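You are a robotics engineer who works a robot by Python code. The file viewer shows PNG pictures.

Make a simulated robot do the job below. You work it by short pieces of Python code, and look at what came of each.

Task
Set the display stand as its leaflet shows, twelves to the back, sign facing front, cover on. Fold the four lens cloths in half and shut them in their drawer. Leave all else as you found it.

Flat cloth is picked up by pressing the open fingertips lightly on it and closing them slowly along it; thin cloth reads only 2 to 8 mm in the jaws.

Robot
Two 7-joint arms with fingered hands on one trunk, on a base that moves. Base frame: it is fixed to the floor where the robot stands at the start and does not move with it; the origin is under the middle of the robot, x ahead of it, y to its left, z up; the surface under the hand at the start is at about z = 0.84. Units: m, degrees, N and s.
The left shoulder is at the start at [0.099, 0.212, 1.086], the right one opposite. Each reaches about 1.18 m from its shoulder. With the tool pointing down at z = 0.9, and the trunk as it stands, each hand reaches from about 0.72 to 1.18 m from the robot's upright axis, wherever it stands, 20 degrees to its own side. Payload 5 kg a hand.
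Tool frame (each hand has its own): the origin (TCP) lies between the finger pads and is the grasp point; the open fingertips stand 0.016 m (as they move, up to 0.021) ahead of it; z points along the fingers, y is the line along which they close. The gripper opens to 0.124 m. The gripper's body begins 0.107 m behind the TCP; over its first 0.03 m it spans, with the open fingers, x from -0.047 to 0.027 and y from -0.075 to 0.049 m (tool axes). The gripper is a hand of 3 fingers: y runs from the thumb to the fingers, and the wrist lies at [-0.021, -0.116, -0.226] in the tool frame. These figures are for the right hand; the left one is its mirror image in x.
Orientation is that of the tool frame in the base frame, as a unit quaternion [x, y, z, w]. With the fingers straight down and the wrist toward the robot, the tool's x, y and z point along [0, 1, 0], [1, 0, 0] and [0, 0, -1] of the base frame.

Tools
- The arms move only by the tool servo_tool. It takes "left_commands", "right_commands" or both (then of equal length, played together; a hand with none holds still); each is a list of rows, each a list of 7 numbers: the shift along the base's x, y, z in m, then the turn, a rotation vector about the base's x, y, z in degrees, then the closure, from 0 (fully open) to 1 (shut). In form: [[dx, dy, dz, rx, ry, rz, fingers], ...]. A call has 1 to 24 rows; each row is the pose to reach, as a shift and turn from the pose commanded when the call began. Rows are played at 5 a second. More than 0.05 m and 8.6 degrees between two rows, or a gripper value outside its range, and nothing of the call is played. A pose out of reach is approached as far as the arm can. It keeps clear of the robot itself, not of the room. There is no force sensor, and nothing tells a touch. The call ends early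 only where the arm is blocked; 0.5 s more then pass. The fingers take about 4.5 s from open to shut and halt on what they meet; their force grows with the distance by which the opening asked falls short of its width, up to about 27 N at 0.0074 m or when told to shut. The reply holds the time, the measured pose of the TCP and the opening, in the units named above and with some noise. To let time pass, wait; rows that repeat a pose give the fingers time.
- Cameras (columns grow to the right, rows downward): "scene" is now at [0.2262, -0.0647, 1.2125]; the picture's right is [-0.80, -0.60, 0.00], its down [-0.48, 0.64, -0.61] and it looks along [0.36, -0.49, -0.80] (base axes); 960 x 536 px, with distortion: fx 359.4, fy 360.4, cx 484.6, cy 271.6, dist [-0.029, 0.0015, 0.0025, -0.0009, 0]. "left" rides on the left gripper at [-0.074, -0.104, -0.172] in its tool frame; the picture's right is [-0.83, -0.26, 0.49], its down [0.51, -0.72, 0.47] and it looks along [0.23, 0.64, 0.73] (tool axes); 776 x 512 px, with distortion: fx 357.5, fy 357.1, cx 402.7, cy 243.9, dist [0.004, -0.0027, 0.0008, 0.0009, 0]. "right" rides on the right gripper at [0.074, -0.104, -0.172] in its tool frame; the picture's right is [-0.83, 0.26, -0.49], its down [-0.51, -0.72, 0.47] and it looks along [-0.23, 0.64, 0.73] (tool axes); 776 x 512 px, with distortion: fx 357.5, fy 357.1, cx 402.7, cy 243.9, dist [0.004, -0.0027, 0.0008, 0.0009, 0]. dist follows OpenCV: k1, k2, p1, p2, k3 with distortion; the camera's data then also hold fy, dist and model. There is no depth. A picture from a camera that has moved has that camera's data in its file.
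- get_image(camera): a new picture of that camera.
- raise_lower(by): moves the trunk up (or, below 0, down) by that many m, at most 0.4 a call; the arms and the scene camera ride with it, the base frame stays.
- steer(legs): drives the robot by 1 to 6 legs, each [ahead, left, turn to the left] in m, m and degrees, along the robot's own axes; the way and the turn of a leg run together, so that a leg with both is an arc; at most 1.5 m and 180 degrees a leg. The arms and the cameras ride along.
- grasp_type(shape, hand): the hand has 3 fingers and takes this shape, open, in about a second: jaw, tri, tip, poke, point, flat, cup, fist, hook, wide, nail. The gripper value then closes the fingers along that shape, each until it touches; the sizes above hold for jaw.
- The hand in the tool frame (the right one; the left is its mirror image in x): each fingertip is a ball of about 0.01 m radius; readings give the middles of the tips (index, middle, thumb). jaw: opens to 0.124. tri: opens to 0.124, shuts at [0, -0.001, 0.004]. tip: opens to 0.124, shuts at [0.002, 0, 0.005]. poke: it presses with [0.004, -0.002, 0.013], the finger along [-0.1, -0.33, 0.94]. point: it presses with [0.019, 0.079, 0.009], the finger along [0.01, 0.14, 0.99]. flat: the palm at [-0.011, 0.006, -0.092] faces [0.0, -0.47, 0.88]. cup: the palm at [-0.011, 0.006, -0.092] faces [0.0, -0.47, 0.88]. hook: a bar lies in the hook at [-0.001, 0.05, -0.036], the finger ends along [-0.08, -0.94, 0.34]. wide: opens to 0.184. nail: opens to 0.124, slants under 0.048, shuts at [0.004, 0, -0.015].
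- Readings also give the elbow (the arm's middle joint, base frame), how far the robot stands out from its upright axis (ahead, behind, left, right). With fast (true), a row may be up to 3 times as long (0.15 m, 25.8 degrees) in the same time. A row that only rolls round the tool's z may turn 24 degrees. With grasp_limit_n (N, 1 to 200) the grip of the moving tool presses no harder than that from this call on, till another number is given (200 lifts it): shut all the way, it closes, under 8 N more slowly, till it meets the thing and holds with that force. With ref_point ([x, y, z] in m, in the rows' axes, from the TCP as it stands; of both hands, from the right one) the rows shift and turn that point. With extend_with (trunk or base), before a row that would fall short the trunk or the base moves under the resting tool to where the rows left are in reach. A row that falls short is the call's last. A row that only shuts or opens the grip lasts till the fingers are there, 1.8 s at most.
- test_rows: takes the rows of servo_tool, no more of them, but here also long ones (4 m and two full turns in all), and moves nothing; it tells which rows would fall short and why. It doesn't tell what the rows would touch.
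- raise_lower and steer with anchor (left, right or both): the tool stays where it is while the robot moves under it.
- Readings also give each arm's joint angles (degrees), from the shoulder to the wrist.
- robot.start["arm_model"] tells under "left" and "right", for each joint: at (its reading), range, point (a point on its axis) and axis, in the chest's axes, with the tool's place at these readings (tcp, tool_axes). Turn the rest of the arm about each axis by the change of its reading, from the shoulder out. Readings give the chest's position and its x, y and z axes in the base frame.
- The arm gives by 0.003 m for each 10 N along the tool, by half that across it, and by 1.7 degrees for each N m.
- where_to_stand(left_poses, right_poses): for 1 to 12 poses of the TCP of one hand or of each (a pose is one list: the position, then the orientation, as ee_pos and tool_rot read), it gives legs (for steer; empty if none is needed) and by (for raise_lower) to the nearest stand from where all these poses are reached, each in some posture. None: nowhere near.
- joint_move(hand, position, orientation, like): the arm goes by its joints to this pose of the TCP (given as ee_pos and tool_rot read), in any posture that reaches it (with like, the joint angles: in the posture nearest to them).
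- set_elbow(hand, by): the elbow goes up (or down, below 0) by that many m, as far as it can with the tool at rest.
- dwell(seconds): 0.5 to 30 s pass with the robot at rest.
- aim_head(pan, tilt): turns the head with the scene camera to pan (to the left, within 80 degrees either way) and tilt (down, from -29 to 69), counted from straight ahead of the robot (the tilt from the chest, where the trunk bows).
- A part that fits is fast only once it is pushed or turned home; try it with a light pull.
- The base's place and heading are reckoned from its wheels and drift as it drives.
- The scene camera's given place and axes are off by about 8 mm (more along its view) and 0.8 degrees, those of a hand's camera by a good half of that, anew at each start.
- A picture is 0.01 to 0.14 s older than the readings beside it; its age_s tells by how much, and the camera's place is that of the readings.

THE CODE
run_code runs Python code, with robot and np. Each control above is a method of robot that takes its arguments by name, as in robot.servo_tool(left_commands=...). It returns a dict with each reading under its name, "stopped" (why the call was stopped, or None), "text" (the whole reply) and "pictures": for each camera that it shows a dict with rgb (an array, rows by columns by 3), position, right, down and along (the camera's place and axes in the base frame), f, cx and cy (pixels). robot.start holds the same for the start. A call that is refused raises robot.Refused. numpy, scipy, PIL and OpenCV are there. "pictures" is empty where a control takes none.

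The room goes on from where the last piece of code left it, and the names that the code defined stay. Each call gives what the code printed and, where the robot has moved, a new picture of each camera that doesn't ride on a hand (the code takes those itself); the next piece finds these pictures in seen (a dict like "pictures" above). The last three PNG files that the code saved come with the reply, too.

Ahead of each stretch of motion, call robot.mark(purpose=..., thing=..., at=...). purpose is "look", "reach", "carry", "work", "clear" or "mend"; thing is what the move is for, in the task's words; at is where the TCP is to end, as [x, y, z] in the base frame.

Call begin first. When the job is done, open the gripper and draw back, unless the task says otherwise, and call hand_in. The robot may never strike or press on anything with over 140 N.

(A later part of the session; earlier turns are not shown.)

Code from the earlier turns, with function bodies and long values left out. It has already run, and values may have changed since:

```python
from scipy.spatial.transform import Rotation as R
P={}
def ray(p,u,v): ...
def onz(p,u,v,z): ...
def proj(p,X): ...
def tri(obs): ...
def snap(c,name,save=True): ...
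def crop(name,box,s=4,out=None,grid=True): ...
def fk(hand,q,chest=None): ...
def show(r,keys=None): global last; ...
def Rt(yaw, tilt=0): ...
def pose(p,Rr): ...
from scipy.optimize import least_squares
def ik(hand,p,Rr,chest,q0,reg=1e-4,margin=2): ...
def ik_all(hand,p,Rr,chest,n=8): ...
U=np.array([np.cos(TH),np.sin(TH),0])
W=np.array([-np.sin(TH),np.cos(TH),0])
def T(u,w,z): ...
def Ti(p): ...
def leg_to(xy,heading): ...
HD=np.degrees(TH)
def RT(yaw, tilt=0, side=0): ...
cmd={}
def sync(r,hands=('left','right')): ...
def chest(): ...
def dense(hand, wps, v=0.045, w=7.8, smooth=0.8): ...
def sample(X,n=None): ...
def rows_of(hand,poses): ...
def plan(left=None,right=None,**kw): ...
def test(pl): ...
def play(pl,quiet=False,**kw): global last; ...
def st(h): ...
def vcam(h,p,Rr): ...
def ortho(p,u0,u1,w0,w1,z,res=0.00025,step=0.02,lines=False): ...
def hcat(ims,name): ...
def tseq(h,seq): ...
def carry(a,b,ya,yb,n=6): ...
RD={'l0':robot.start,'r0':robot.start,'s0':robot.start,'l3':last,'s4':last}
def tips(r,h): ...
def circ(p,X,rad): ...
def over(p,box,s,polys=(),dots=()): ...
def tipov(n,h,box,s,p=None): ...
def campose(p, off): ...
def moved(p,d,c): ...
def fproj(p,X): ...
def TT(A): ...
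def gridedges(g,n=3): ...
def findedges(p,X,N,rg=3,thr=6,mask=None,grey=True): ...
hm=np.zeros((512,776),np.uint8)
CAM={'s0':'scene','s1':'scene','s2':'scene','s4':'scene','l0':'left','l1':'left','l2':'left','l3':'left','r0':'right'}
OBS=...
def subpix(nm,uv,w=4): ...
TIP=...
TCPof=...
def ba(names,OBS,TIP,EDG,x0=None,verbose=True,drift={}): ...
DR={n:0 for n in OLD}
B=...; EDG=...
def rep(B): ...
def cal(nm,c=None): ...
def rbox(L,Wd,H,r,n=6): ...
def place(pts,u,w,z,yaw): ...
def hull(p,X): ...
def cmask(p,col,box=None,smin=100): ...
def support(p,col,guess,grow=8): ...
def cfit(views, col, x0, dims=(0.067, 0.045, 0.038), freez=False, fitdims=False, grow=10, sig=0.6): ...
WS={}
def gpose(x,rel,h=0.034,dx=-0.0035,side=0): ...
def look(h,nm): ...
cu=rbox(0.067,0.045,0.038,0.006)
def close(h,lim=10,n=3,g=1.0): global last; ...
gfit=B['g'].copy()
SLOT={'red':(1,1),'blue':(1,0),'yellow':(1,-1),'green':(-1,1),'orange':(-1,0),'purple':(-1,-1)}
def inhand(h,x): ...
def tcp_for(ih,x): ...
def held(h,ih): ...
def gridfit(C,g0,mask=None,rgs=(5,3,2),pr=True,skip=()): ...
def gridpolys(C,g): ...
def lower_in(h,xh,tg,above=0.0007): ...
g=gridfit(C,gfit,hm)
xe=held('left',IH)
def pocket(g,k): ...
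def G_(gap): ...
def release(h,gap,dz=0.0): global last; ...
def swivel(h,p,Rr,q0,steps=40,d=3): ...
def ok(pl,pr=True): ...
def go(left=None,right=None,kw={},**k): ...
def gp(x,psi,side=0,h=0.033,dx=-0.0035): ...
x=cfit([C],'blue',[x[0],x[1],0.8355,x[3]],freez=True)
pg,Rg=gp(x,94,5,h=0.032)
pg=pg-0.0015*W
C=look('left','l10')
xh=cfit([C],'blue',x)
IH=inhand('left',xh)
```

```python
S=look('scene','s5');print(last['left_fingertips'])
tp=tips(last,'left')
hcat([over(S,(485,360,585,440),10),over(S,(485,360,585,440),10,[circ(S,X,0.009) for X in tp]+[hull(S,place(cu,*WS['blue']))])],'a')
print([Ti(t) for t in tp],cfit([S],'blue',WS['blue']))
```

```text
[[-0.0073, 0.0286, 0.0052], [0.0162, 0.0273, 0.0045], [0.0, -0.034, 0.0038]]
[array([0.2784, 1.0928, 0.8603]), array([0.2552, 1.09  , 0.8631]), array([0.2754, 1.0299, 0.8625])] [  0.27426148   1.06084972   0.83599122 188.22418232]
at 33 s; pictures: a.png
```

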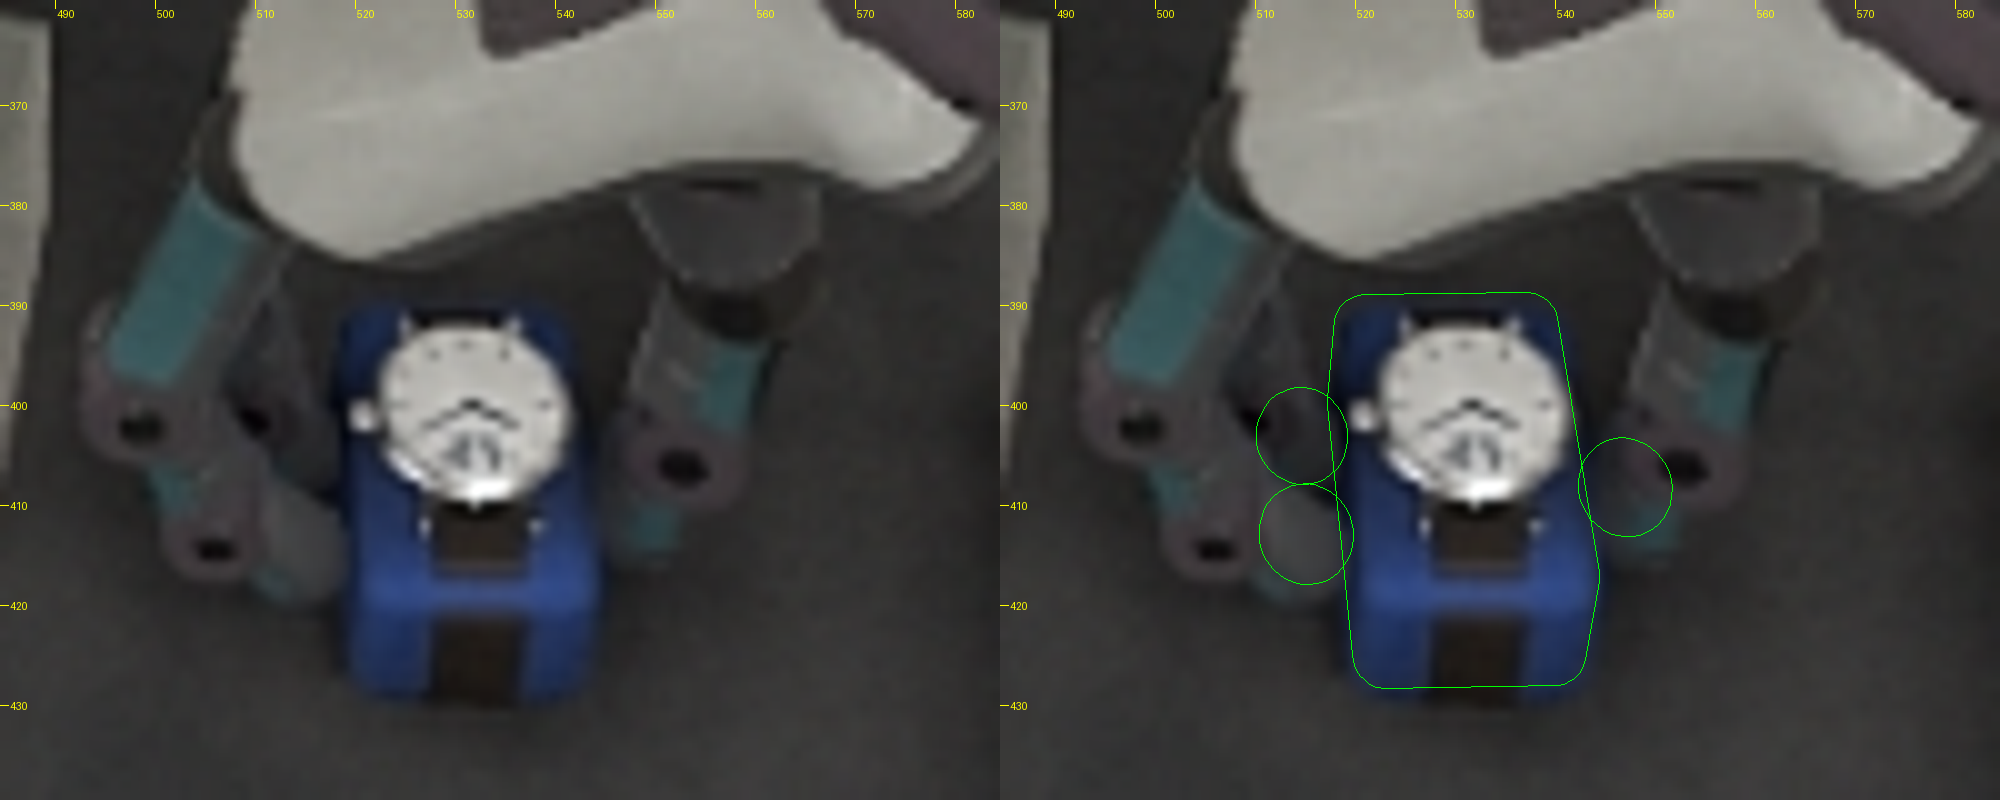

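```python
import inspect
def tcpof(n): return np.array(RD[n][CAM[n]+'_ee_pos']) if CAM[n]!='scene' else np.array(P[n]['position'])
for n in CAM:
    if n not in TCPof: TCPof[n]=tcpof(n)
def ba(names,OBS,TIP,EDG,x0=None,verbose=True,drift={},GRIP=(),init=None):
    pn=[k for k,o in OBS.items() if sum(n in names for n in o)>=2]
    dn=sorted(set(drift.values()))
    def unpack(x):
        off={c:x[6*i:6*i+6] for i,c in enumerate(('scene','left','right'))};k=18
        g=x[k:k+10];k+=10
        dr={d:x[k+3*i:k+3*i+3] for i,d in enumerate(dn)};k+=3*len(dn)
        per={n:x[k+6*i:k+6*i+6] for i,n in enumerate(names)};k+=6*len(names)
        return off,g,dr,per,x[k:].reshape(-1,3)
    def drv(n,dr):
        if n not in drift:return np.zeros(6)
        d=dr[drift[n]];return np.r_[d[0],d[1],0,0,0,d[2]]
    c0=np.array([0.6,0.1,0.9])
    def cams(x):
        off,g,dr,per,X=unpack(x)
        return {n:moved(moved(campose(P[n],off[CAM[n]]),per[n],TCPof[n]),drv(n,dr),c0) for n in names}
    def res(x,rep=False):
        off,g,dr,per,X=unpack(x);C=cams(x);out=[];pri=[]
        for n in names:
            ii=[i for i,k in enumerate(pn) if n in OBS[k]]
            if ii:
                e=fproj(C[n],X[ii])-np.array([OBS[pn[i]][n] for i in ii]);out.append(e.ravel()/0.6)
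                if rep: print(n,'pts rms %.2f'%np.sqrt((e**2).mean()),[(pn[i],ee.round(1).tolist()) for i,ee in zip(ii,e) if np.abs(ee).max()>1.3])
        GX,GN=gridedges(g)
        for n,E in EDG.items():
            if len(E)==0 or n not in names: continue
            e=((fproj(C[n],GX[E[:,0].astype(int)])-E[:,1:3])*E[:,3:5]).sum(1);out.append(e/0.6)
            if rep: print(n,'edges',len(e),'rms %.2f'%np.sqrt((e**2).mean()))
        def true_(tp,hn): return moved(moved(dict(position=tp,right=U,down=U,along=U),per[hn],TCPof[hn]),drv(hn,dr),c0)['position']
        for n,h,hn,i,uv in TIP:
            if n not in names: continue
            e=fproj(C[n],true_(tips(RD[hn],h)[i],hn))[0]-uv;out.append(e/1.0)
            if rep: print('tip',n,h,i,e.round(1))
        for hn,h,k,y in GRIP:
            e=(X[pn.index(k)]-true_(np.array(RD[hn][h+'_ee_pos']),hn))@R.from_quat(RD[hn][h+'_tool_rot']).as_matrix()[:,1]-y;pri.append([e/0.0008])
            if rep: print('grip',hn,round(e,4))
        pri+=[off['scene']/np.r_[.005,.005,.008,[np.radians(.5)]*3],off['left']/np.r_[.003,.003,.005,[np.radians(.3)]*3],off['right']/np.r_[.003,.003,.005,[np.radians(.3)]*3]]
        for d in dn: pri.append(dr[d]/[.012,.012,np.radians(1)])
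        for n in names: pri.append(per[n]/(np.r_[[.001]*3,[np.radians(.1)]*3] if CAM[n]=='scene' else np.r_[[.0025]*3,[np.radians(.2)]*3]))
        for a,b in SAME:
            if a in names and b in names: pri.append((per[a]-per[b])/np.r_[[.0005]*3,[np.radians(.06)]*3])
        flat=[i for i,k in enumerate(pn) if k.startswith(('pink','blue','green','cream','tab')) and k[-1] in 'LR']
        if flat: pri.append((X[flat,2]-X[flat,2].mean())/0.0015)
        o=np.concatenate(out);o=np.sign(o)*np.sqrt(2*4*(np.sqrt(1+o*o/4)-1))
        return np.concatenate([o]+pri)
    if x0 is None:
        X0=[init['X'][k] if k in init['X'] else tri([(cal(n),*uv) for n,uv in OBS[k].items() if n in names])[0] for k in pn]
        x0=np.r_[np.concatenate([init['off'][c] for c in('scene','left','right')]),init['g'],np.ravel([init['dr'].get(d,np.zeros(3)) for d in dn]),np.ravel([init['per'].get(n,np.zeros(6)) for n in names]),np.ravel(X0)]
    s=least_squares(res,x0,x_scale=0.01,max_nfev=15)
    if verbose: res(s.x,True)
    off,g,dr,per,X=unpack(s.x)
    return dict(x=s.x,off=off,g=g,dr=dr,per=per,X=dict(zip(pn,X)),C=cams(s.x))
SAME=[('l4','l5'),('l6','l7'),('l9','l10'),('l8','l9'),('s4','s5'),('l1','l2')]
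OBS['red'].update(l4=(418.5,329.5),l5=(380.8,308.8));OBS['yellow']['l4']=(348.2,439.8)
OBS['blue']={'s4':(531.3,400),'l8':(423,321.5),'l9':(416.5,328.2),'l2':(465.5,427)};del OBS['blue']['l2']
OBS['blue2']={'s5':(531.6,400),'l10':(375.5,302.2)}
OBS['knob']['s5']=OBS['knob']['s4'];OBS['leafBL']['s5']=OBS['leafBL']['s4'];OBS['leafBL']['l8']=subpix('l8',(538.5,118.5));OBS['leafBR']['l6']=subpix('l6',(467,179.5));OBS['bBL']['l8']=subpix('l8',(596,459.5));OBS['leafBR']['s5']=OBS['leafBR']['s4']
OBS['prop']={'l3':subpix('l3',(667,145)),'l4':subpix('l4',(480,212.5)),'l5':subpix('l5',(461,183.3))}
TIP+=[('l4','left','l4',0,(393.3,244.8)),('l4','left','l4',1,(365.8,261.3)),('s5','left','l10',1,(514.7,415))]
for n in ('l6','l7'): EDG[n]=findedges(cal(n),*gridedges(gridfit(cal(n),gfit,hm)),mask=hm)
names=['s0','s1','s2','s4','l0','l1','l2','l3','r0','l4','l5','l6','l7','l8','l9','l10','s5']
B2=ba(names,OBS,TIP,EDG,drift=DR,GRIP=[('l5','left','red',-0.0031),('l10','left','blue2',-0.0025)],init=B);rep(B2)
```

```text
grid [ 0.2125  0.8049 -0.0062  0.8715] n 92 med err 0.28
grid [ 0.2127  0.805  -0.0063  0.8716] n 86 med err 0.3
s0 pts rms 0.24 []
s1 pts rms 0.33 []
s2 pts rms 0.24 []
s4 pts rms 0.27 []
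l0 pts rms 0.35 []
l1 pts rms 0.24 []
l2 pts rms 0.35 []
l3 pts rms 0.08 []
r0 pts rms 0.08 []
l4 pts rms 0.13 []
l5 pts rms 0.10 []
l6 pts rms 0.19 []
l8 pts rms 0.19 []
l9 pts rms 0.03 []
l10 pts rms 0.05 []
s5 pts rms 0.17 []
l0 edges 45 rms 0.13
l1 edges 80 rms 0.41
l2 edges 52 rms 0.16
s0 edges 71 rms 0.18
s2 edges 101 rms 0.10
s4 edges 106 rms 0.09
l6 edges 53 rms 0.12
l7 edges 52 rms 0.11
tip l3 left 0 [-1.2 -0.4]
tip l3 left 1 [-0.1  0.2]
tip l0 left 0 [0.3 0.5]
tip l0 left 1 [0.3 0.2]
tip l0 left 2 [-0.8 -4. ]
tip s0 left 1 [0.2 0.6]
tip s0 left 2 [ 1.8 -0.4]
tip s0 right 2 [ 0.5 -0.5]
tip s0 right 0 [1.6 0.7]
tip s4 left 0 [-0.3  0.2]
tip s4 left 1 [-0.2  0.1]
tip s4 left 2 [-0.1 -0.3]
tip l4 left 0 [-0.8 -0.1]
tip l4 left 1 [-0.1  0.4]
tip s5 left 1 [ 0.7 -0.4]
grip l5 0.0005
grip l10 0.0004
scene [-3.1  1.2 -0.9] [-0.28  0.52  0.35]
left [-2.1  1.3 -3.6] [-0.17 -0.1  -0.11]
right [ 1.  -1.4 -2.7] [0.15 0.14 0.11]
g [ 0.2099  0.803  -0.0055  0.875   0.0953  0.0782  0.0744  0.0503  0.2025
  0.2543] drift {0: array([-0.0073261 , -0.0064993 , -0.00848716])}
s0 [-0.2  0.6  0.1] [0.03 0.03 0.01]
s1 [ 0.2  0.3 -0.5] [0.04 0.06 0.01]
s2 [ 0.2 -0.1 -0.1] [-0.03 -0.01 -0.  ]
s4 [ 0.2 -0.1  0.3] [-0.   -0.03  0.  ]
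l0 [-1.6 -0.9  0.4] [ 0.04 -0.05 -0.03]
l1 [-1.  -0.6  0.6] [-0.04 -0.09 -0.01]
l2 [-0.8 -0.3  0.7] [-0.02 -0.11  0.  ]
l3 [-0.8 -0.5 -0.7] [ 0.01 -0.01 -0.02]
r0 [5.9 3.4 1.4] [ 0.02 -0.11 -0.04]
l4 [-0.4  0.  -0.7] [0.02 0.02 0.  ]
l5 [-0.1 -0.3 -0.5] [0.02 0.02 0.  ]
l6 [-1.6 -1.   1.6] [-0.1  -0.    0.01]
l7 [-1.8 -1.1  1.5] [-0.1  -0.    0.01]
l8 [-0.5 -1.  -2. ] [-0.05  0.05 -0.02]
l9 [-0.5 -0.8 -1.9] [-0.05  0.04 -0.02]
l10 [-0.5 -0.6 -1.9] [-0.04  0.04 -0.02]
s5 [ 0.2 -0.2  0.3] [-0.02 -0.03 -0.01]
gBR [0.3107 0.6757 0.8739]
gFR [0.1072 0.6767 0.8757]
gFL [0.1081 0.9287 0.8768]
gBL [0.3114 0.9296 0.8745]
bFR [0.0513 0.6563 0.8594]
bFL [0.0538 0.9516 0.8577]
bBR [0.3324 0.6547 0.8554]
bBL [0.3319 0.9506 0.8587]
pinkBL [0.2651 0.5889 0.8388]
pinkBR [0.2687 0.3388 0.8386]
pinkFL [0.0125 0.5883 0.839 ]
blueFL [0.3123 0.5754 0.8385]
blueBL [0.5645 0.5585 0.8397]
blueBR [0.5508 0.309  0.8385]
blueFR [0.2982 0.3258 0.8385]
greenBL [0.5516 0.2788 0.8388]
greenFL [0.3001 0.2734 0.8381]
greenBR [0.5611 0.0281 0.8388]
creamBL [0.2749 0.2769 0.8383]
leafTL [0.5916 1.2018 1.1029]
leafTR [0.5465 0.7865 1.1029]
leafBR [0.3987 0.8025 0.8418]
leafBL [0.4433 1.2203 0.8441]
knob [0.2342 1.2862 0.9308]
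yellow [0.5586 1.3793 0.8865]
red [0.573  1.301  0.8879]
orange [0.453  1.3002 0.8855]
purple [0.4239 1.3966 0.8872]
green [0.1475 1.0934 0.8821]
tabBL [0.6646 1.4398 0.8388]
tabBR [ 0.6604 -0.0195  0.838 ]
blue [0.2726 1.0615 0.8873]
blue2 [0.273  1.0611 0.8883]
prop [0.634  1.2006 0.8425]
at 33 s; pictures: none, as the robot has not moved
```

```python
B=B2;OFF=B['off'];gfit=B['g'].copy();ZT=0.8388
for k in ('yellow','orange','purple'):
    print(k,cfit([B['C']['l3'],B['C']['s4']],k,[WS[k][0]-.002,WS[k][1]-.001,ZT,WS[k][3]],fitdims=True).round(4))
print('blue',cfit([B['C']['l9'],B['C']['l8'],B['C']['s4']],'blue',[0.2726,1.0615,ZT,189],fitdims=True).round(4))
print('red',cfit([B['C']['l4'],B['C']['l3'],B['C']['s4']],'red',[0.573,1.301,ZT,-22],fitdims=True).round(4))
DIM=(0.0655,0.0445,0.0385);cu=rbox(*DIM,0.006)
cfit.__defaults__=(DIM,)+cfit.__defaults__[1:]
def pocket(g,k):
    i,j=SLOT[k];c,s=np.cos(g[2]),np.sin(g[2]);a,b=i*g[4]/2,j*g[5]
    return np.array([g[0]+c*a-s*b,g[1]+s*a+c*b,g[3]-0.016,np.degrees(g[2])])
for k in ('yellow','orange','purple'): WS[k]=cfit([B['C']['l3'],B['C']['s4']],k,[WS[k][0]-.002,WS[k][1]-.001,ZT,WS[k][3]])
WS['green']=cfit([B['C']['s4']],'green',[0.1475,1.0934,ZT,17])
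print('red in pocket',Ti(onz(B['C']['s5'],630.5,413,0.859+0.0485)),pocket(gfit,'red'))
C=cal('l10');xh=cfit([C],'blue',[0.273,1.062,ZT+0.002,188.5]);IH=inhand('left',xh);print(xh,IH[0])
tg=pocket(gfit,'blue');pp,Rp=tcp_for(IH,tg);pp+=[0.0015,0.001,-0.0015]
def yawof(Rr): y=Rr.as_matrix()[:,1];return np.degrees(np.arctan2(y[1],y[0]))-HD
def spin(R0,deg): return R.from_euler('z',deg,degrees=True)*R0
p0,R0=cmd['left'];tot=(yawof(Rp)-yawof(R0));tot=tot-360 if tot>0 else tot;print(yawof(R0),yawof(Rp),tot)
robot.mark(purpose='carry',thing='blue watch',at=pp.tolist())
go(left=[dict(p=p0+[0,0,0.045],R=spin(R0,-8),v=0.025),dict(p=T(0.27,1.03,0.965),R=spin(R0,-50)),dict(p=T(0.26,0.9,0.975),R=spin(R0,-120)),dict(p=pp+[0,0,0.075],R=Rp),dict(p=pp+[0,0,0.03],v=0.022)],w=8.4)
C=look('left','l11');g=gridfit(C,gfit,hm);xe=held('left',IH);xh=cfit([C],'blue',xe);print(xe.round(4),xh.round(4),pocket(g,'blue').round(4))
over(C,(250,100,776,512),2,gridpolys(C,g)+[hull(C,place(cu,*xh))]).save('a.png')
```

```text
yellow [5.575000e-01 1.379600e+00 8.388000e-01 1.767237e+02 6.640000e-02
 4.720000e-02 4.000000e-02]
orange [ 4.52000e-01  1.30140e+00  8.38800e-01 -8.63415e+01  6.68000e-02
  4.62000e-02  4.06000e-02]
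purple [4.245000e-01 1.396500e+00 8.388000e-01 1.751582e+02 6.430000e-02
 4.560000e-02 3.550000e-02]
blue [2.7360e-01 1.0618e+00 8.3880e-01 1.8952e+02 6.3800e-02 4.4600e-02
 3.7200e-02]
red [  0.5733   1.3009   0.8388 -21.915    0.0666   0.0464   0.0381]
red in pocket [0.2596 0.8859 0.9075] [ 0.25798173  0.88093637  0.85903208 -0.31273182]
[  0.27248701   1.06218836   0.84077136 188.48337461] [-0.00114078 -0.00154232  0.02543029]
94.0 -94.9753177961217 -188.97531779612171
TEST: left hand would fall short: row 21, 22, 23, 24 (row 21: joint 2, 7 at its end (1 is at the shoulder); short by 0.007 m and 166.0 degrees; another posture of the arm reaches the last pose; with extend_with the robot looks for a place from which the rows are in reach)
Traceback (most recent call last):
  File "code30", line 21, in <module>
    go(left=[dict(p=p0+[0,0,0.045],R=spin(R0,-8),v=0.025),dict(p=T(0.27,1.03,0.965),R=spin(R0,-50)),dict(p=T(0.26,0.9,0.975),R=spin(R0,-120)),dict(p=pp+[0,0,0.075],R=Rp),dict(p=pp+[0,0,0.03],v=0.022)],w=8.4)
    ~~^^^^^^^^^^^^^^^^^^^^^^^^^^^^^^^^^^^^^^^^^^^^^^^^^^^^^^^^^^^^^^^^^^^^^^^^^^^^^^^^^^^^^^^^^^^^^^^^^^^^^^^^^^^^^^^^^^^^^^^^^^^^^^^^^^^^^^^^^^^^^^^^^^^^^^^^^^^^^^^^^^^^^^^^^^^^^^^^^^^^^^^^^^^^^^^^^^^^^^^^^
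  File "code25", line 10, in go
    if not ok(pl): raise RuntimeError('not in reach')
                   ^^^^^^^^^^^^^^^^^^^^^^^^^^^^^^^^^^
RuntimeError: not in reach
at 33 s; pictures: scene
```

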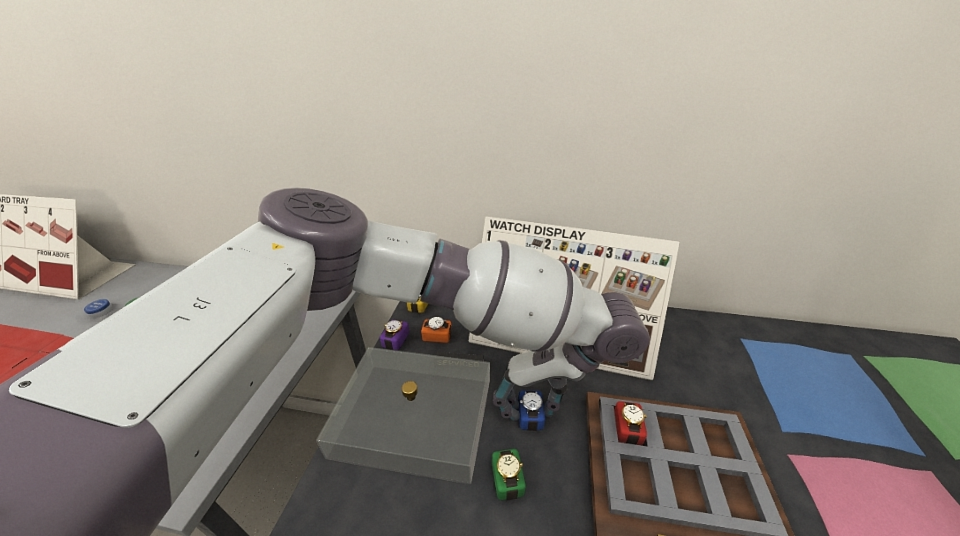

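```python
def rows_of(hand,poses):
    p0,R0=cmd[hand];out=[];prev=np.zeros(3)
    for p,Rr,g in poses:
        v=(Rr*R0.inv()).as_rotvec(degrees=True);n=np.linalg.norm(v)
        if n>1e-6:
            v2=v*(n-360)/n
            if np.linalg.norm(v2-prev)<np.linalg.norm(v-prev): v=v2
        prev=v;out.append([float(x) for x in np.r_[p-p0,v,g]])
    return out
go(left=[dict(p=p0+[0,0,0.045],R=spin(R0,-8),v=0.025),dict(p=T(0.27,1.03,0.965),R=spin(R0,-50)),dict(p=T(0.26,0.9,0.975),R=spin(R0,-120)),dict(p=pp+[0,0,0.075],R=Rp),dict(p=pp+[0,0,0.03],v=0.022)],w=8.4)
C=look('left','l11');g=gridfit(C,gfit,hm);xe=held('left',IH);xh=cfit([C],'blue',xe);print(xe.round(4),xh.round(4),pocket(g,'blue').round(4))
over(C,(250,100,776,512),2,gridpolys(C,g)+[hull(C,place(cu,*xh))]).save('a.png')
```

```text
left t 39.9 T [0.2576 0.8026 0.9127] cmd [0.2575 0.8027 0.913 ] yaw -95.0 rot err 0.2 gap 0.0392 q [111.9, 9.1, -112.7, 92.2, 97.3, -30.7, -18.4] elb [0.181  1.3175 1.3079]
grid [ 0.2111  0.8009 -0.0047  0.8757] n 101 med err 0.25
[ 0.2589  0.8041  0.8873 -0.3394] [0.2581 0.8039 0.8873 0.5852] [ 0.2587  0.8006  0.8597 -0.2687]
at 40 s; pictures: scene, a.png
```

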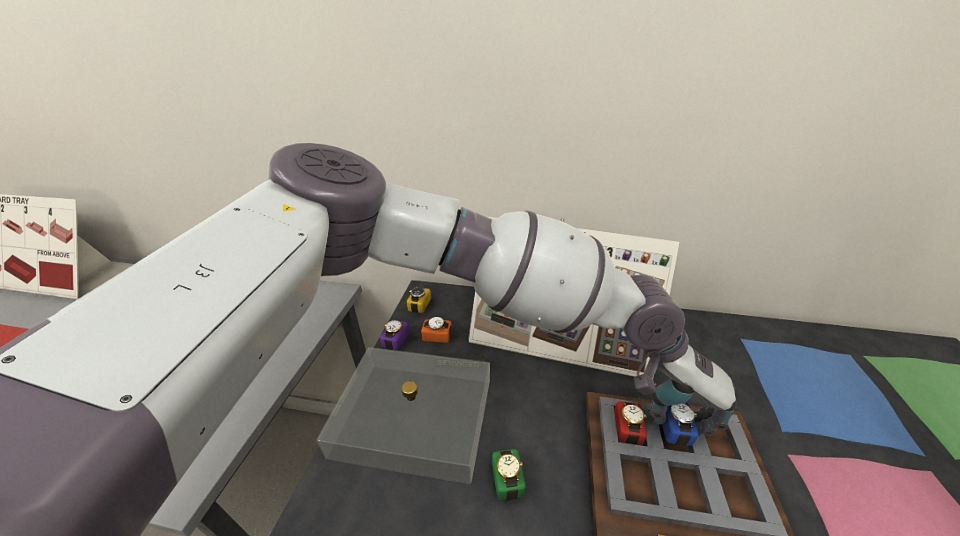

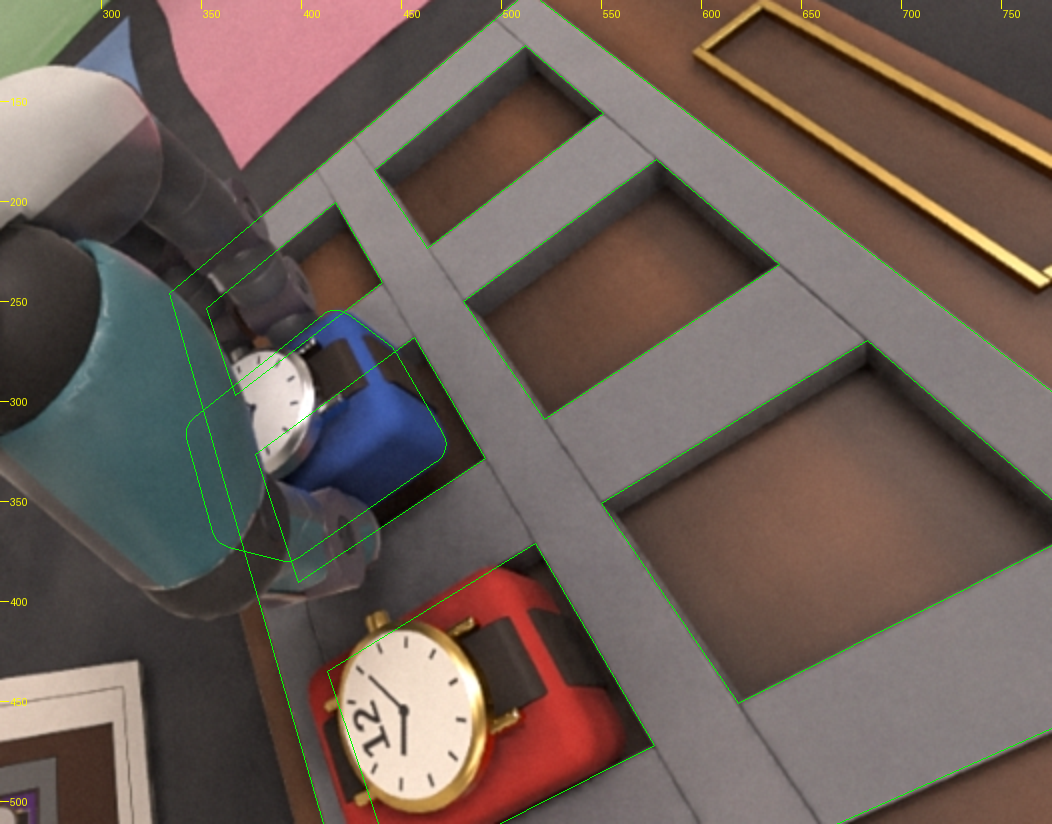

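```python
tg=pocket(g,'blue');tipz=last['left_ee_pos'][2]-0.016
ab=max(0.0007,(xh[2]-tg[2])-(tipz-g[3]-0.0005));print('above',ab)
r=lower_in('left',np.r_[xh[:3],0.1],tg,ab)
C=look('left','l12');xe=held('left',IH);print(xe.round(4))
a=over(C,(320,220,560,500),3,gridpolys(C,g)+[hull(C,place(cu,*xe))])
robot.mark(purpose='clear',thing='blue watch',at=(cmd['left'][0]+[0,0,0.05]).tolist())
r=release('left',0.052)
C=look('left','l13');hcat([a,over(C,(320,220,560,500),3,gridpolys(C,g)+[hull(C,place(cu,*tg))])],'a')
```

```text
above 0.00707070606694532
shift [ 0.0007 -0.0033  0.    ] dz -0.0205 dyaw -0.4
left t 41.1 T [0.2577 0.7983 0.8953] cmd [0.2581 0.7994 0.8925] yaw -95.4 rot err 0.2 gap 0.0392 q [110.0, 8.5, -112.6, 90.7, 96.8, -30.4, -19.8] elb [0.1814 1.3125 1.2921]
[ 0.2589  0.7998  0.8699 -0.7091]
 release t 42.8 gap 0.0536 [[-0.0085, 0.0386, 0.0046], [0.016, 0.0343, 0.0051], [-0.0003, -0.0368, 0.0034]]
at 43 s; pictures: scene, a.png
```

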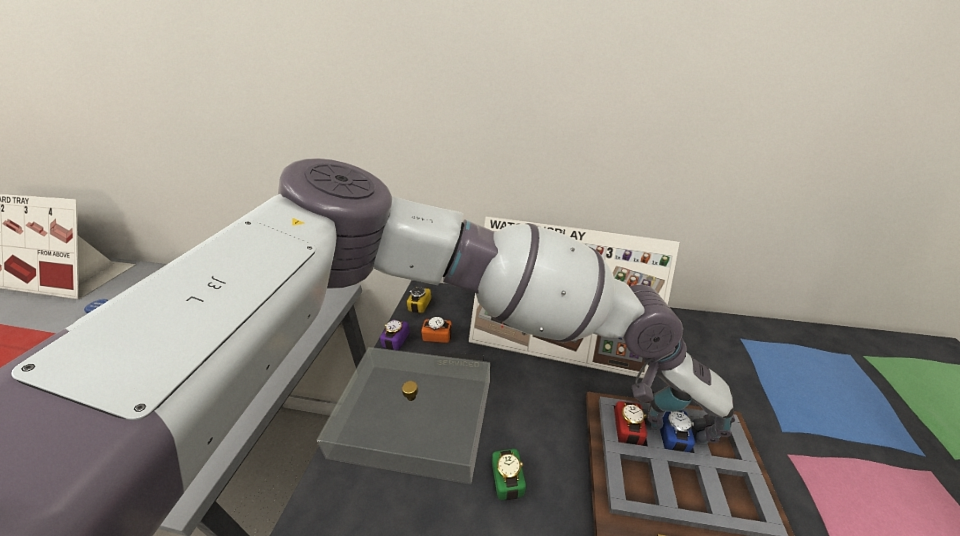

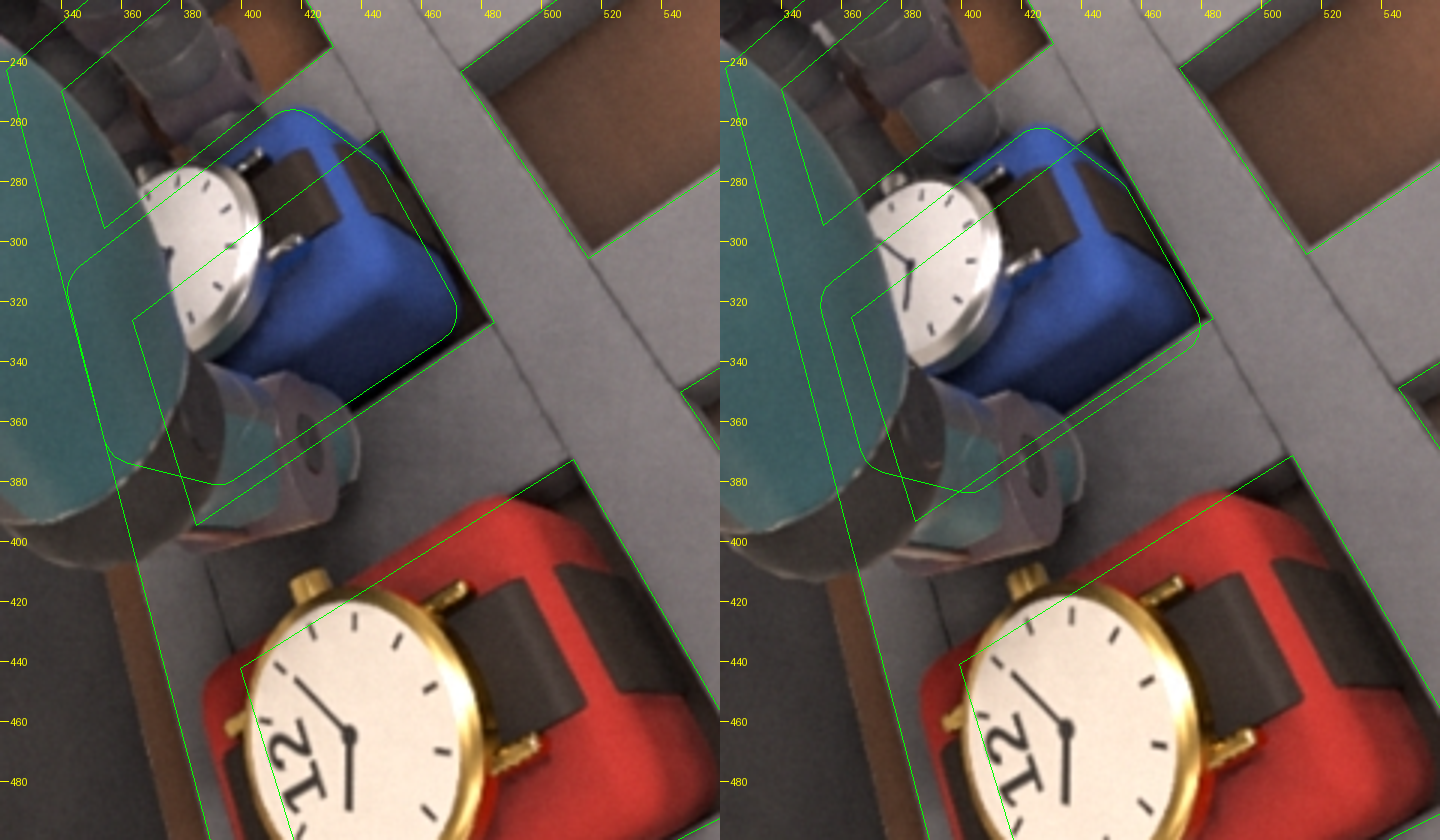

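```python
st('left')
LF=[B['X'][k] for k in('leafBL','leafBR','leafTR','leafTL')]
def quadpts(a,b,c,d,n=30):
    s=np.linspace(0,1,n)[:,None,None];t=np.linspace(0,1,n)[None,:,None]
    return ((a*(1-t)+b*t)*(1-s)+(d*(1-t)+c*t)*s).reshape(-1,3)
pr=B['X']['prop'];LP=np.r_[quadpts(*LF),quadpts(pr,pr+LF[1]-LF[0],LF[2],LF[3])]
HS=np.array([(0.021,-0.116,-0.226,0.068),(0.02,-0.08,-0.18,0.05),(0.01,-0.02,-0.12,0.05),(0.005,0.04,-0.08,0.035),(-0.074,-0.104,-0.172,0.025),(-0.03,-0.09,-0.18,0.02),(0,0,0.01,0.045)])
def clear(pl,h='left',pts=None):
    pts=LP if pts is None else pts;best=(9,);q=last[h+'_joint angles'];hs=HS.copy()
    if h=='right':hs[:,0]*=-1
    for i,(p,Rr,g) in enumerate(pl[h]):
        q,e,jp=ik(h,p,Rr,chest(),q,margin=0)
        S=np.r_[np.c_[p+Rr.apply(hs[:,:3]),hs[:,3]],[[*(jp[5]+(jp[3]-jp[5])*t),rr] for t,rr in((0.2,0.06),(0.35,0.072),(0.5,0.07),(0.7,0.05),(1,0.06))]]
        d=np.linalg.norm(S[:,None,:3]-pts[None],axis=2).min(1)-S[:,3]
        if d.min()<best[0]:best=(round(d.min(),3),'row',i,'sphere',int(d.argmin()))
    return best
x=WS['yellow'];print(x)
p0,R0=cmd['left']
for side in (0,-6,-10):
    pg,Rg=gp(x,86.5,side,h=0.034)
    wp=[dict(p=p0+[0,0,0.055],v=0.022),dict(p=T(0.28,1.05,0.99),R=RT(-25),g=G_(0.064)),dict(p=T(0.42,1.37,0.99),R=RT(55,0,side)),dict(p=pg+[0,0,0.075],R=Rg),dict(p=pg+[0,0,0.045],v=0.025)]
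    pl=plan(left=wp+[dict(p=pg)],w=8.4);print(side,clear(pl),ok(pl))
```

```text
left t 42.8 T [0.2579 0.7989 0.895 ] cmd [0.2581 0.7994 0.8925] yaw -95.4 rot err 0.3 gap 0.0536 q [110.0, 8.6, -112.6, 90.8, 96.8, -30.4, -19.9] elb [0.181  1.3134 1.2909]
[  0.55703294   1.37921855   0.83896333 174.87395452]
0 (np.float64(0.01), 'row', 28, 'sphere', 0) True
-6 (np.float64(0.023), 'row', 28, 'sphere', 0) True
-10 (np.float64(0.032), 'row', 28, 'sphere', 0) True
at 43 s; pictures: scene
```

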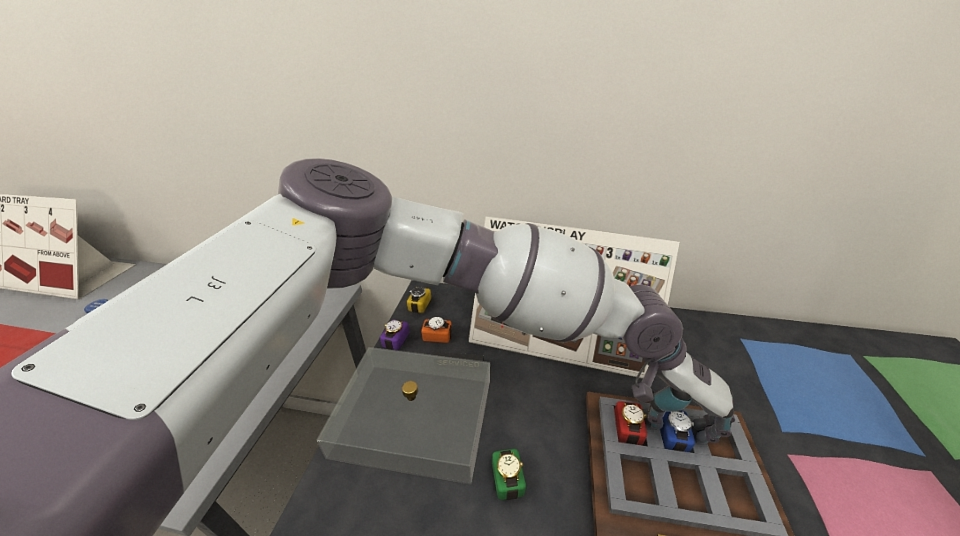

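```python
side=-7
pg,Rg=gp(x,86,side,h=0.035)
robot.mark(purpose='reach',thing='yellow watch',at=pg.tolist())
go(left=[dict(p=p0+[0,0,0.055],v=0.022),dict(p=T(0.28,1.05,0.99),R=RT(-25),g=G_(0.064)),dict(p=T(0.42,1.37,0.99),R=RT(55,0,side)),dict(p=pg+[0,0,0.075],R=Rg),dict(p=pg+[0,0,0.042],v=0.025)],w=8.4)
C=look('left','l14');x=cfit([C],'yellow',WS['yellow']);print(x.round(4))
S=look('scene','s6')
over(C,(300,200,560,450),3,[hull(C,place(cu,*x))]+[circ(C,X,0.009) for X in tips(last,'left')]).save('a.png')
over(S,(380,150,560,330),5).save('b.png')
```

```text
left t 49.6 T [0.5597 1.3786 0.9156] cmd [0.5605 1.379  0.916 ] yaw 86.0 rot err 0.2 gap 0.0619 q [106.6, 29.0, -106.6, 63.9, 60.9, -88.2, 129.0] elb [0.1371 1.4764 1.2701]
[  0.5585   1.3825   0.839  175.2107]
at 50 s; pictures: scene, a.png, b.png
```

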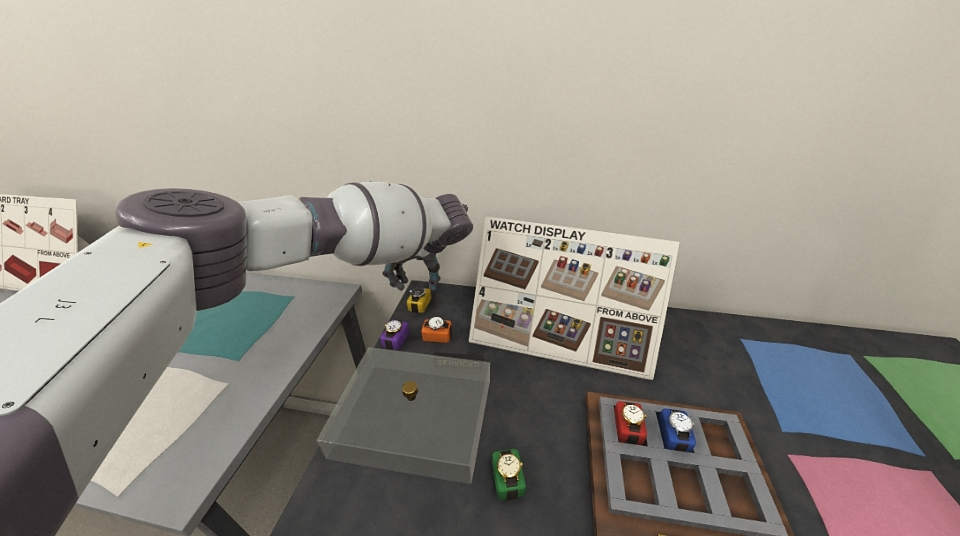

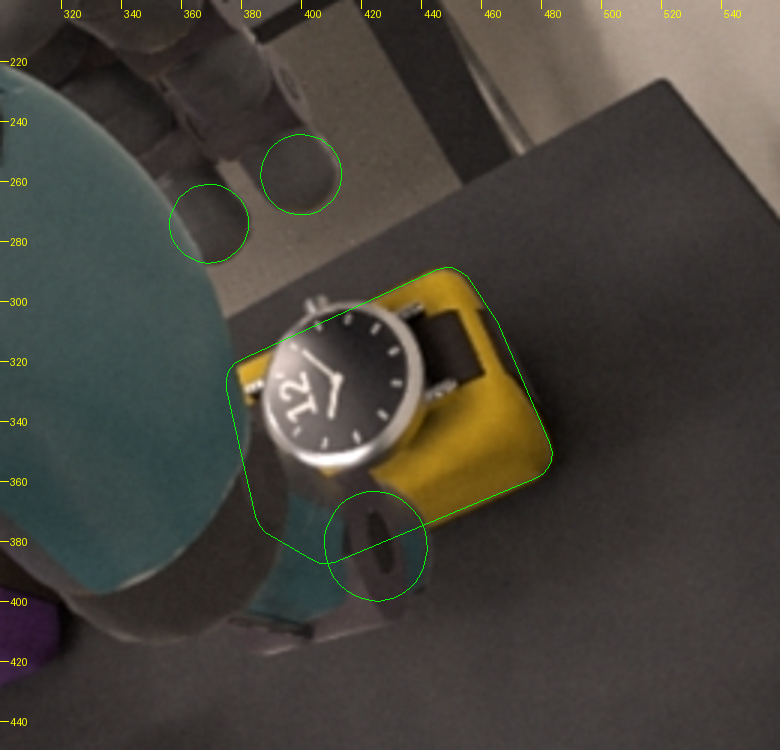

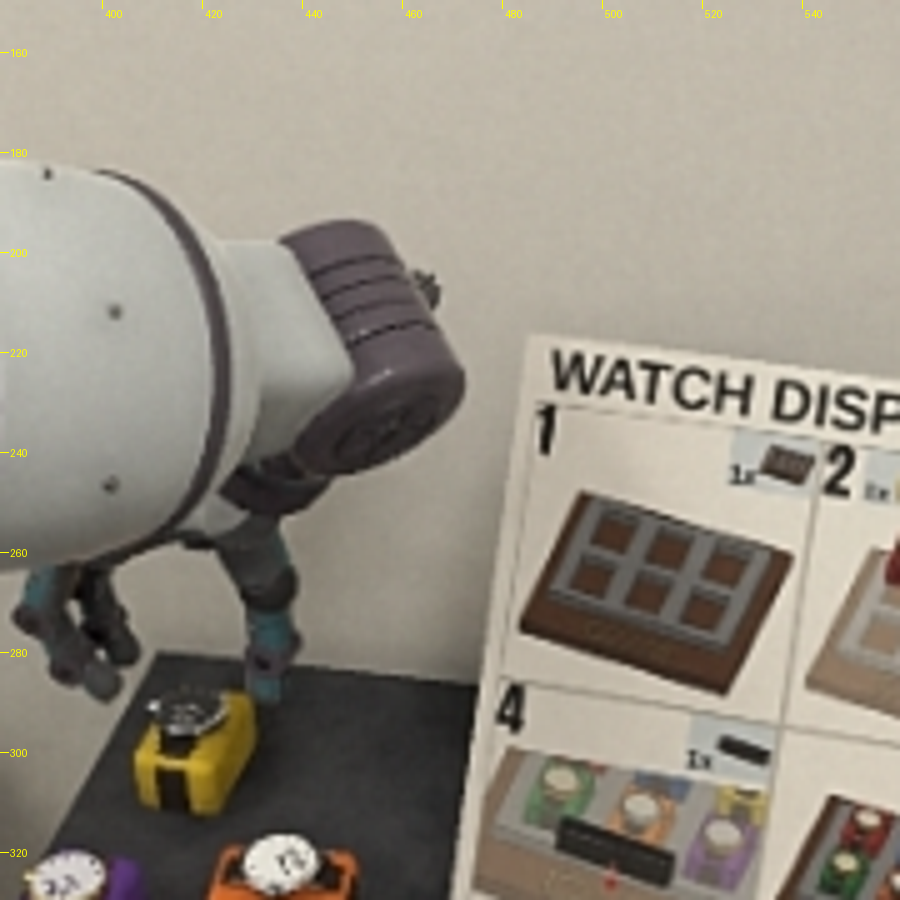

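```python
x=cfit([C],'yellow',[0.5585,1.381,0.8405,175.5]);print(x.round(4))
pg,Rg=gp(x,86,side,h=0.034)
go(left=[dict(p=pg,R=Rg,v=0.02)])
r=close('left',10,1)
C=look('left','l15');xh=cfit([C],'yellow',x);print(xh.round(4));IH=inhand('left',xh);print(IH[0])
over(C,(300,200,560,450),3,[hull(C,place(cu,*xh))]+[circ(C,X,0.009) for X in tips(last,'left')]).save('a.png')
```

```text
[  0.5585   1.3818   0.8405 175.2693]
left t 50.7 T [0.5617 1.3817 0.8743] cmd [0.562  1.3815 0.8745] yaw 85.9 rot err 0.2 gap 0.0619 q [103.2, 27.8, -106.2, 60.7, 59.2, -85.6, 129.1] elb [0.1378 1.4675 1.2441]
 close t 52.0 gap 0.0421 [[-0.0088, 0.0302, 0.0053], [0.0158, 0.0293, 0.0048], [0.0002, -0.0326, 0.003]]
[  0.5582   1.3813   0.8405 175.8559]
[ 0.00774305 -0.00033799  0.03287703]
at 52 s; pictures: scene, a.png
```

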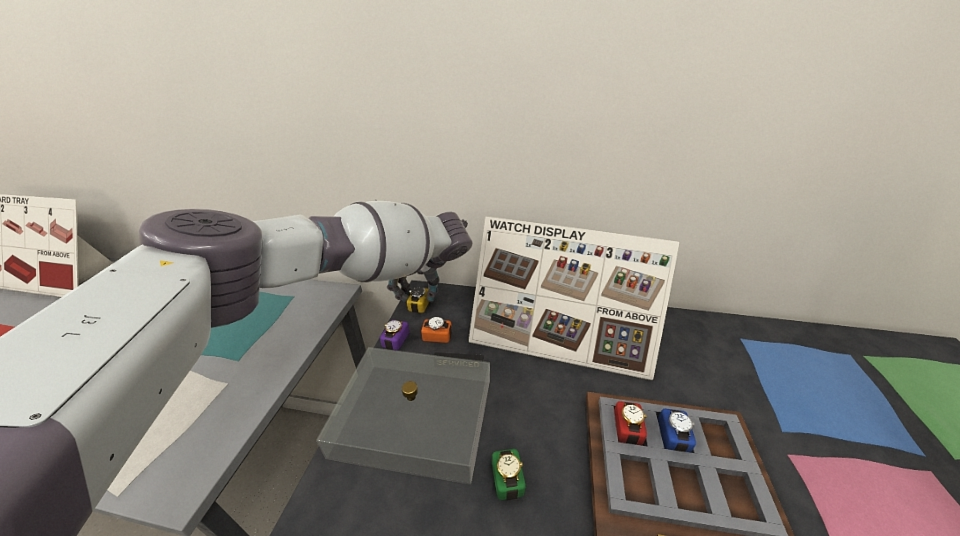

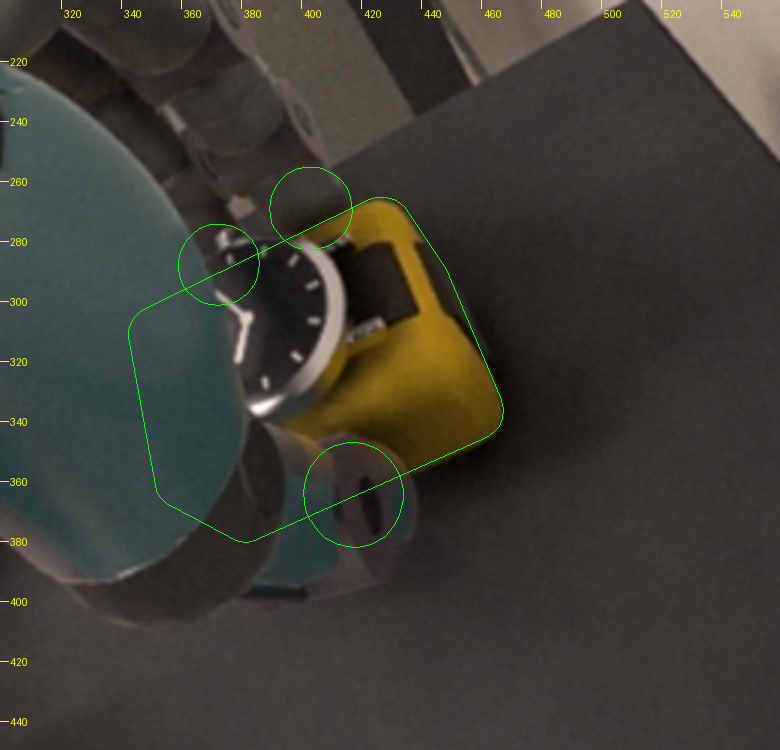

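```python
gL=g.copy()
tg=pocket(gL,'yellow');pp,Rp=tcp_for(IH,tg)
p0,R0=cmd['left']
wp=[dict(p=p0+[0,0,0.075],v=0.028),dict(p=T(0.42,1.37,0.99),R=spin(R0,-30)),dict(p=T(0.27,1.03,0.995),R=spin(R0,-110)),dict(p=pp+[0,0,0.085],R=Rp),dict(p=pp+[0,0,0.028],v=0.022)]
print(clear(plan(left=wp,w=8.4)))
robot.mark(purpose='carry',thing='yellow watch',at=pp.tolist())
go(left=wp,w=8.4)
def hover_check(k,nm):
    C=look('left',nm);g=gridfit(C,gfit,hm);xe=held('left',IH);xh=cfit([C],k,xe);print(xe.round(4),xh.round(4),pocket(g,k).round(4))
    over(C,(250,100,776,512),2,gridpolys(C,g)+[hull(C,place(cu,*xh))]).save('a.png');return g,xh
g,xh=hover_check('yellow','l16')
```

```text
(np.float64(0.031), 'row', 0, 'sphere', 0)
left t 58.6 T [0.2548 0.7212 0.9216] cmd [0.2547 0.7221 0.9213] yaw -90.1 rot err 0.1 gap 0.041 q [104.5, 1.0, -102.8, 77.8, 106.2, -42.2, -20.2] elb [0.179  1.2479 1.2508]
grid [ 0.2107  0.8011 -0.0057  0.8756] n 70 med err 0.16
[ 0.2585  0.7216  0.888  -0.1935] [0.2574 0.7211 0.888  3.6994] [ 0.2579  0.7227  0.8596 -0.3289]
at 59 s; pictures: scene, a.png
```

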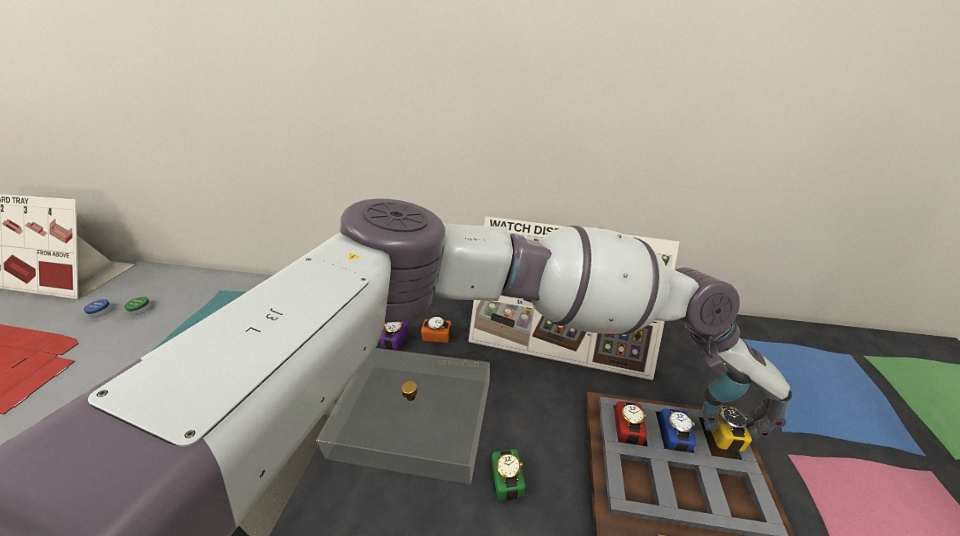

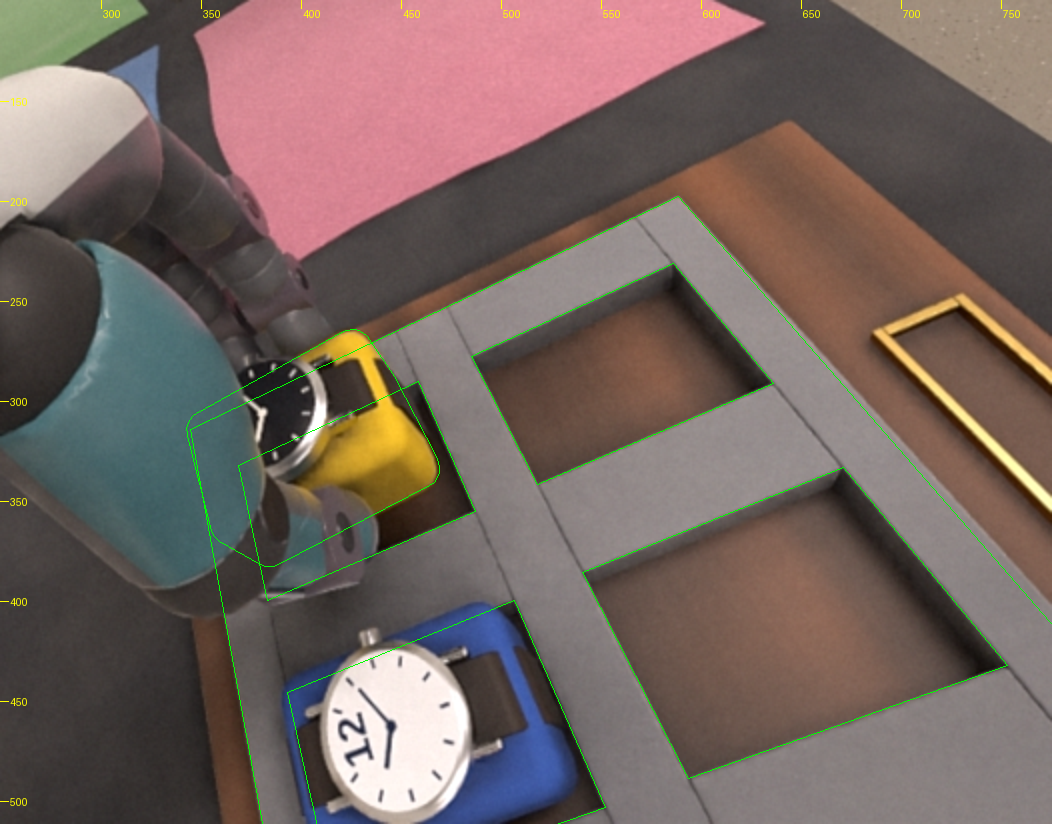

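```python
xe=held('left',IH)
hcat([over(cal('l15'),(350,250,490,380),6,[hull(cal('l15'),place(cu,*cfit([cal('l15')],'yellow',x)))]),over(cal('l16'),(350,250,490,380),6,[hull(cal('l16'),place(cu,*xe))])],'a')
print(last['left_fingertips'])
```

```text
[[-0.0092, 0.0283, 0.0034], [0.0147, 0.0294, 0.0046], [0.0002, -0.0326, 0.003]]
at 59 s; pictures: a.png
```

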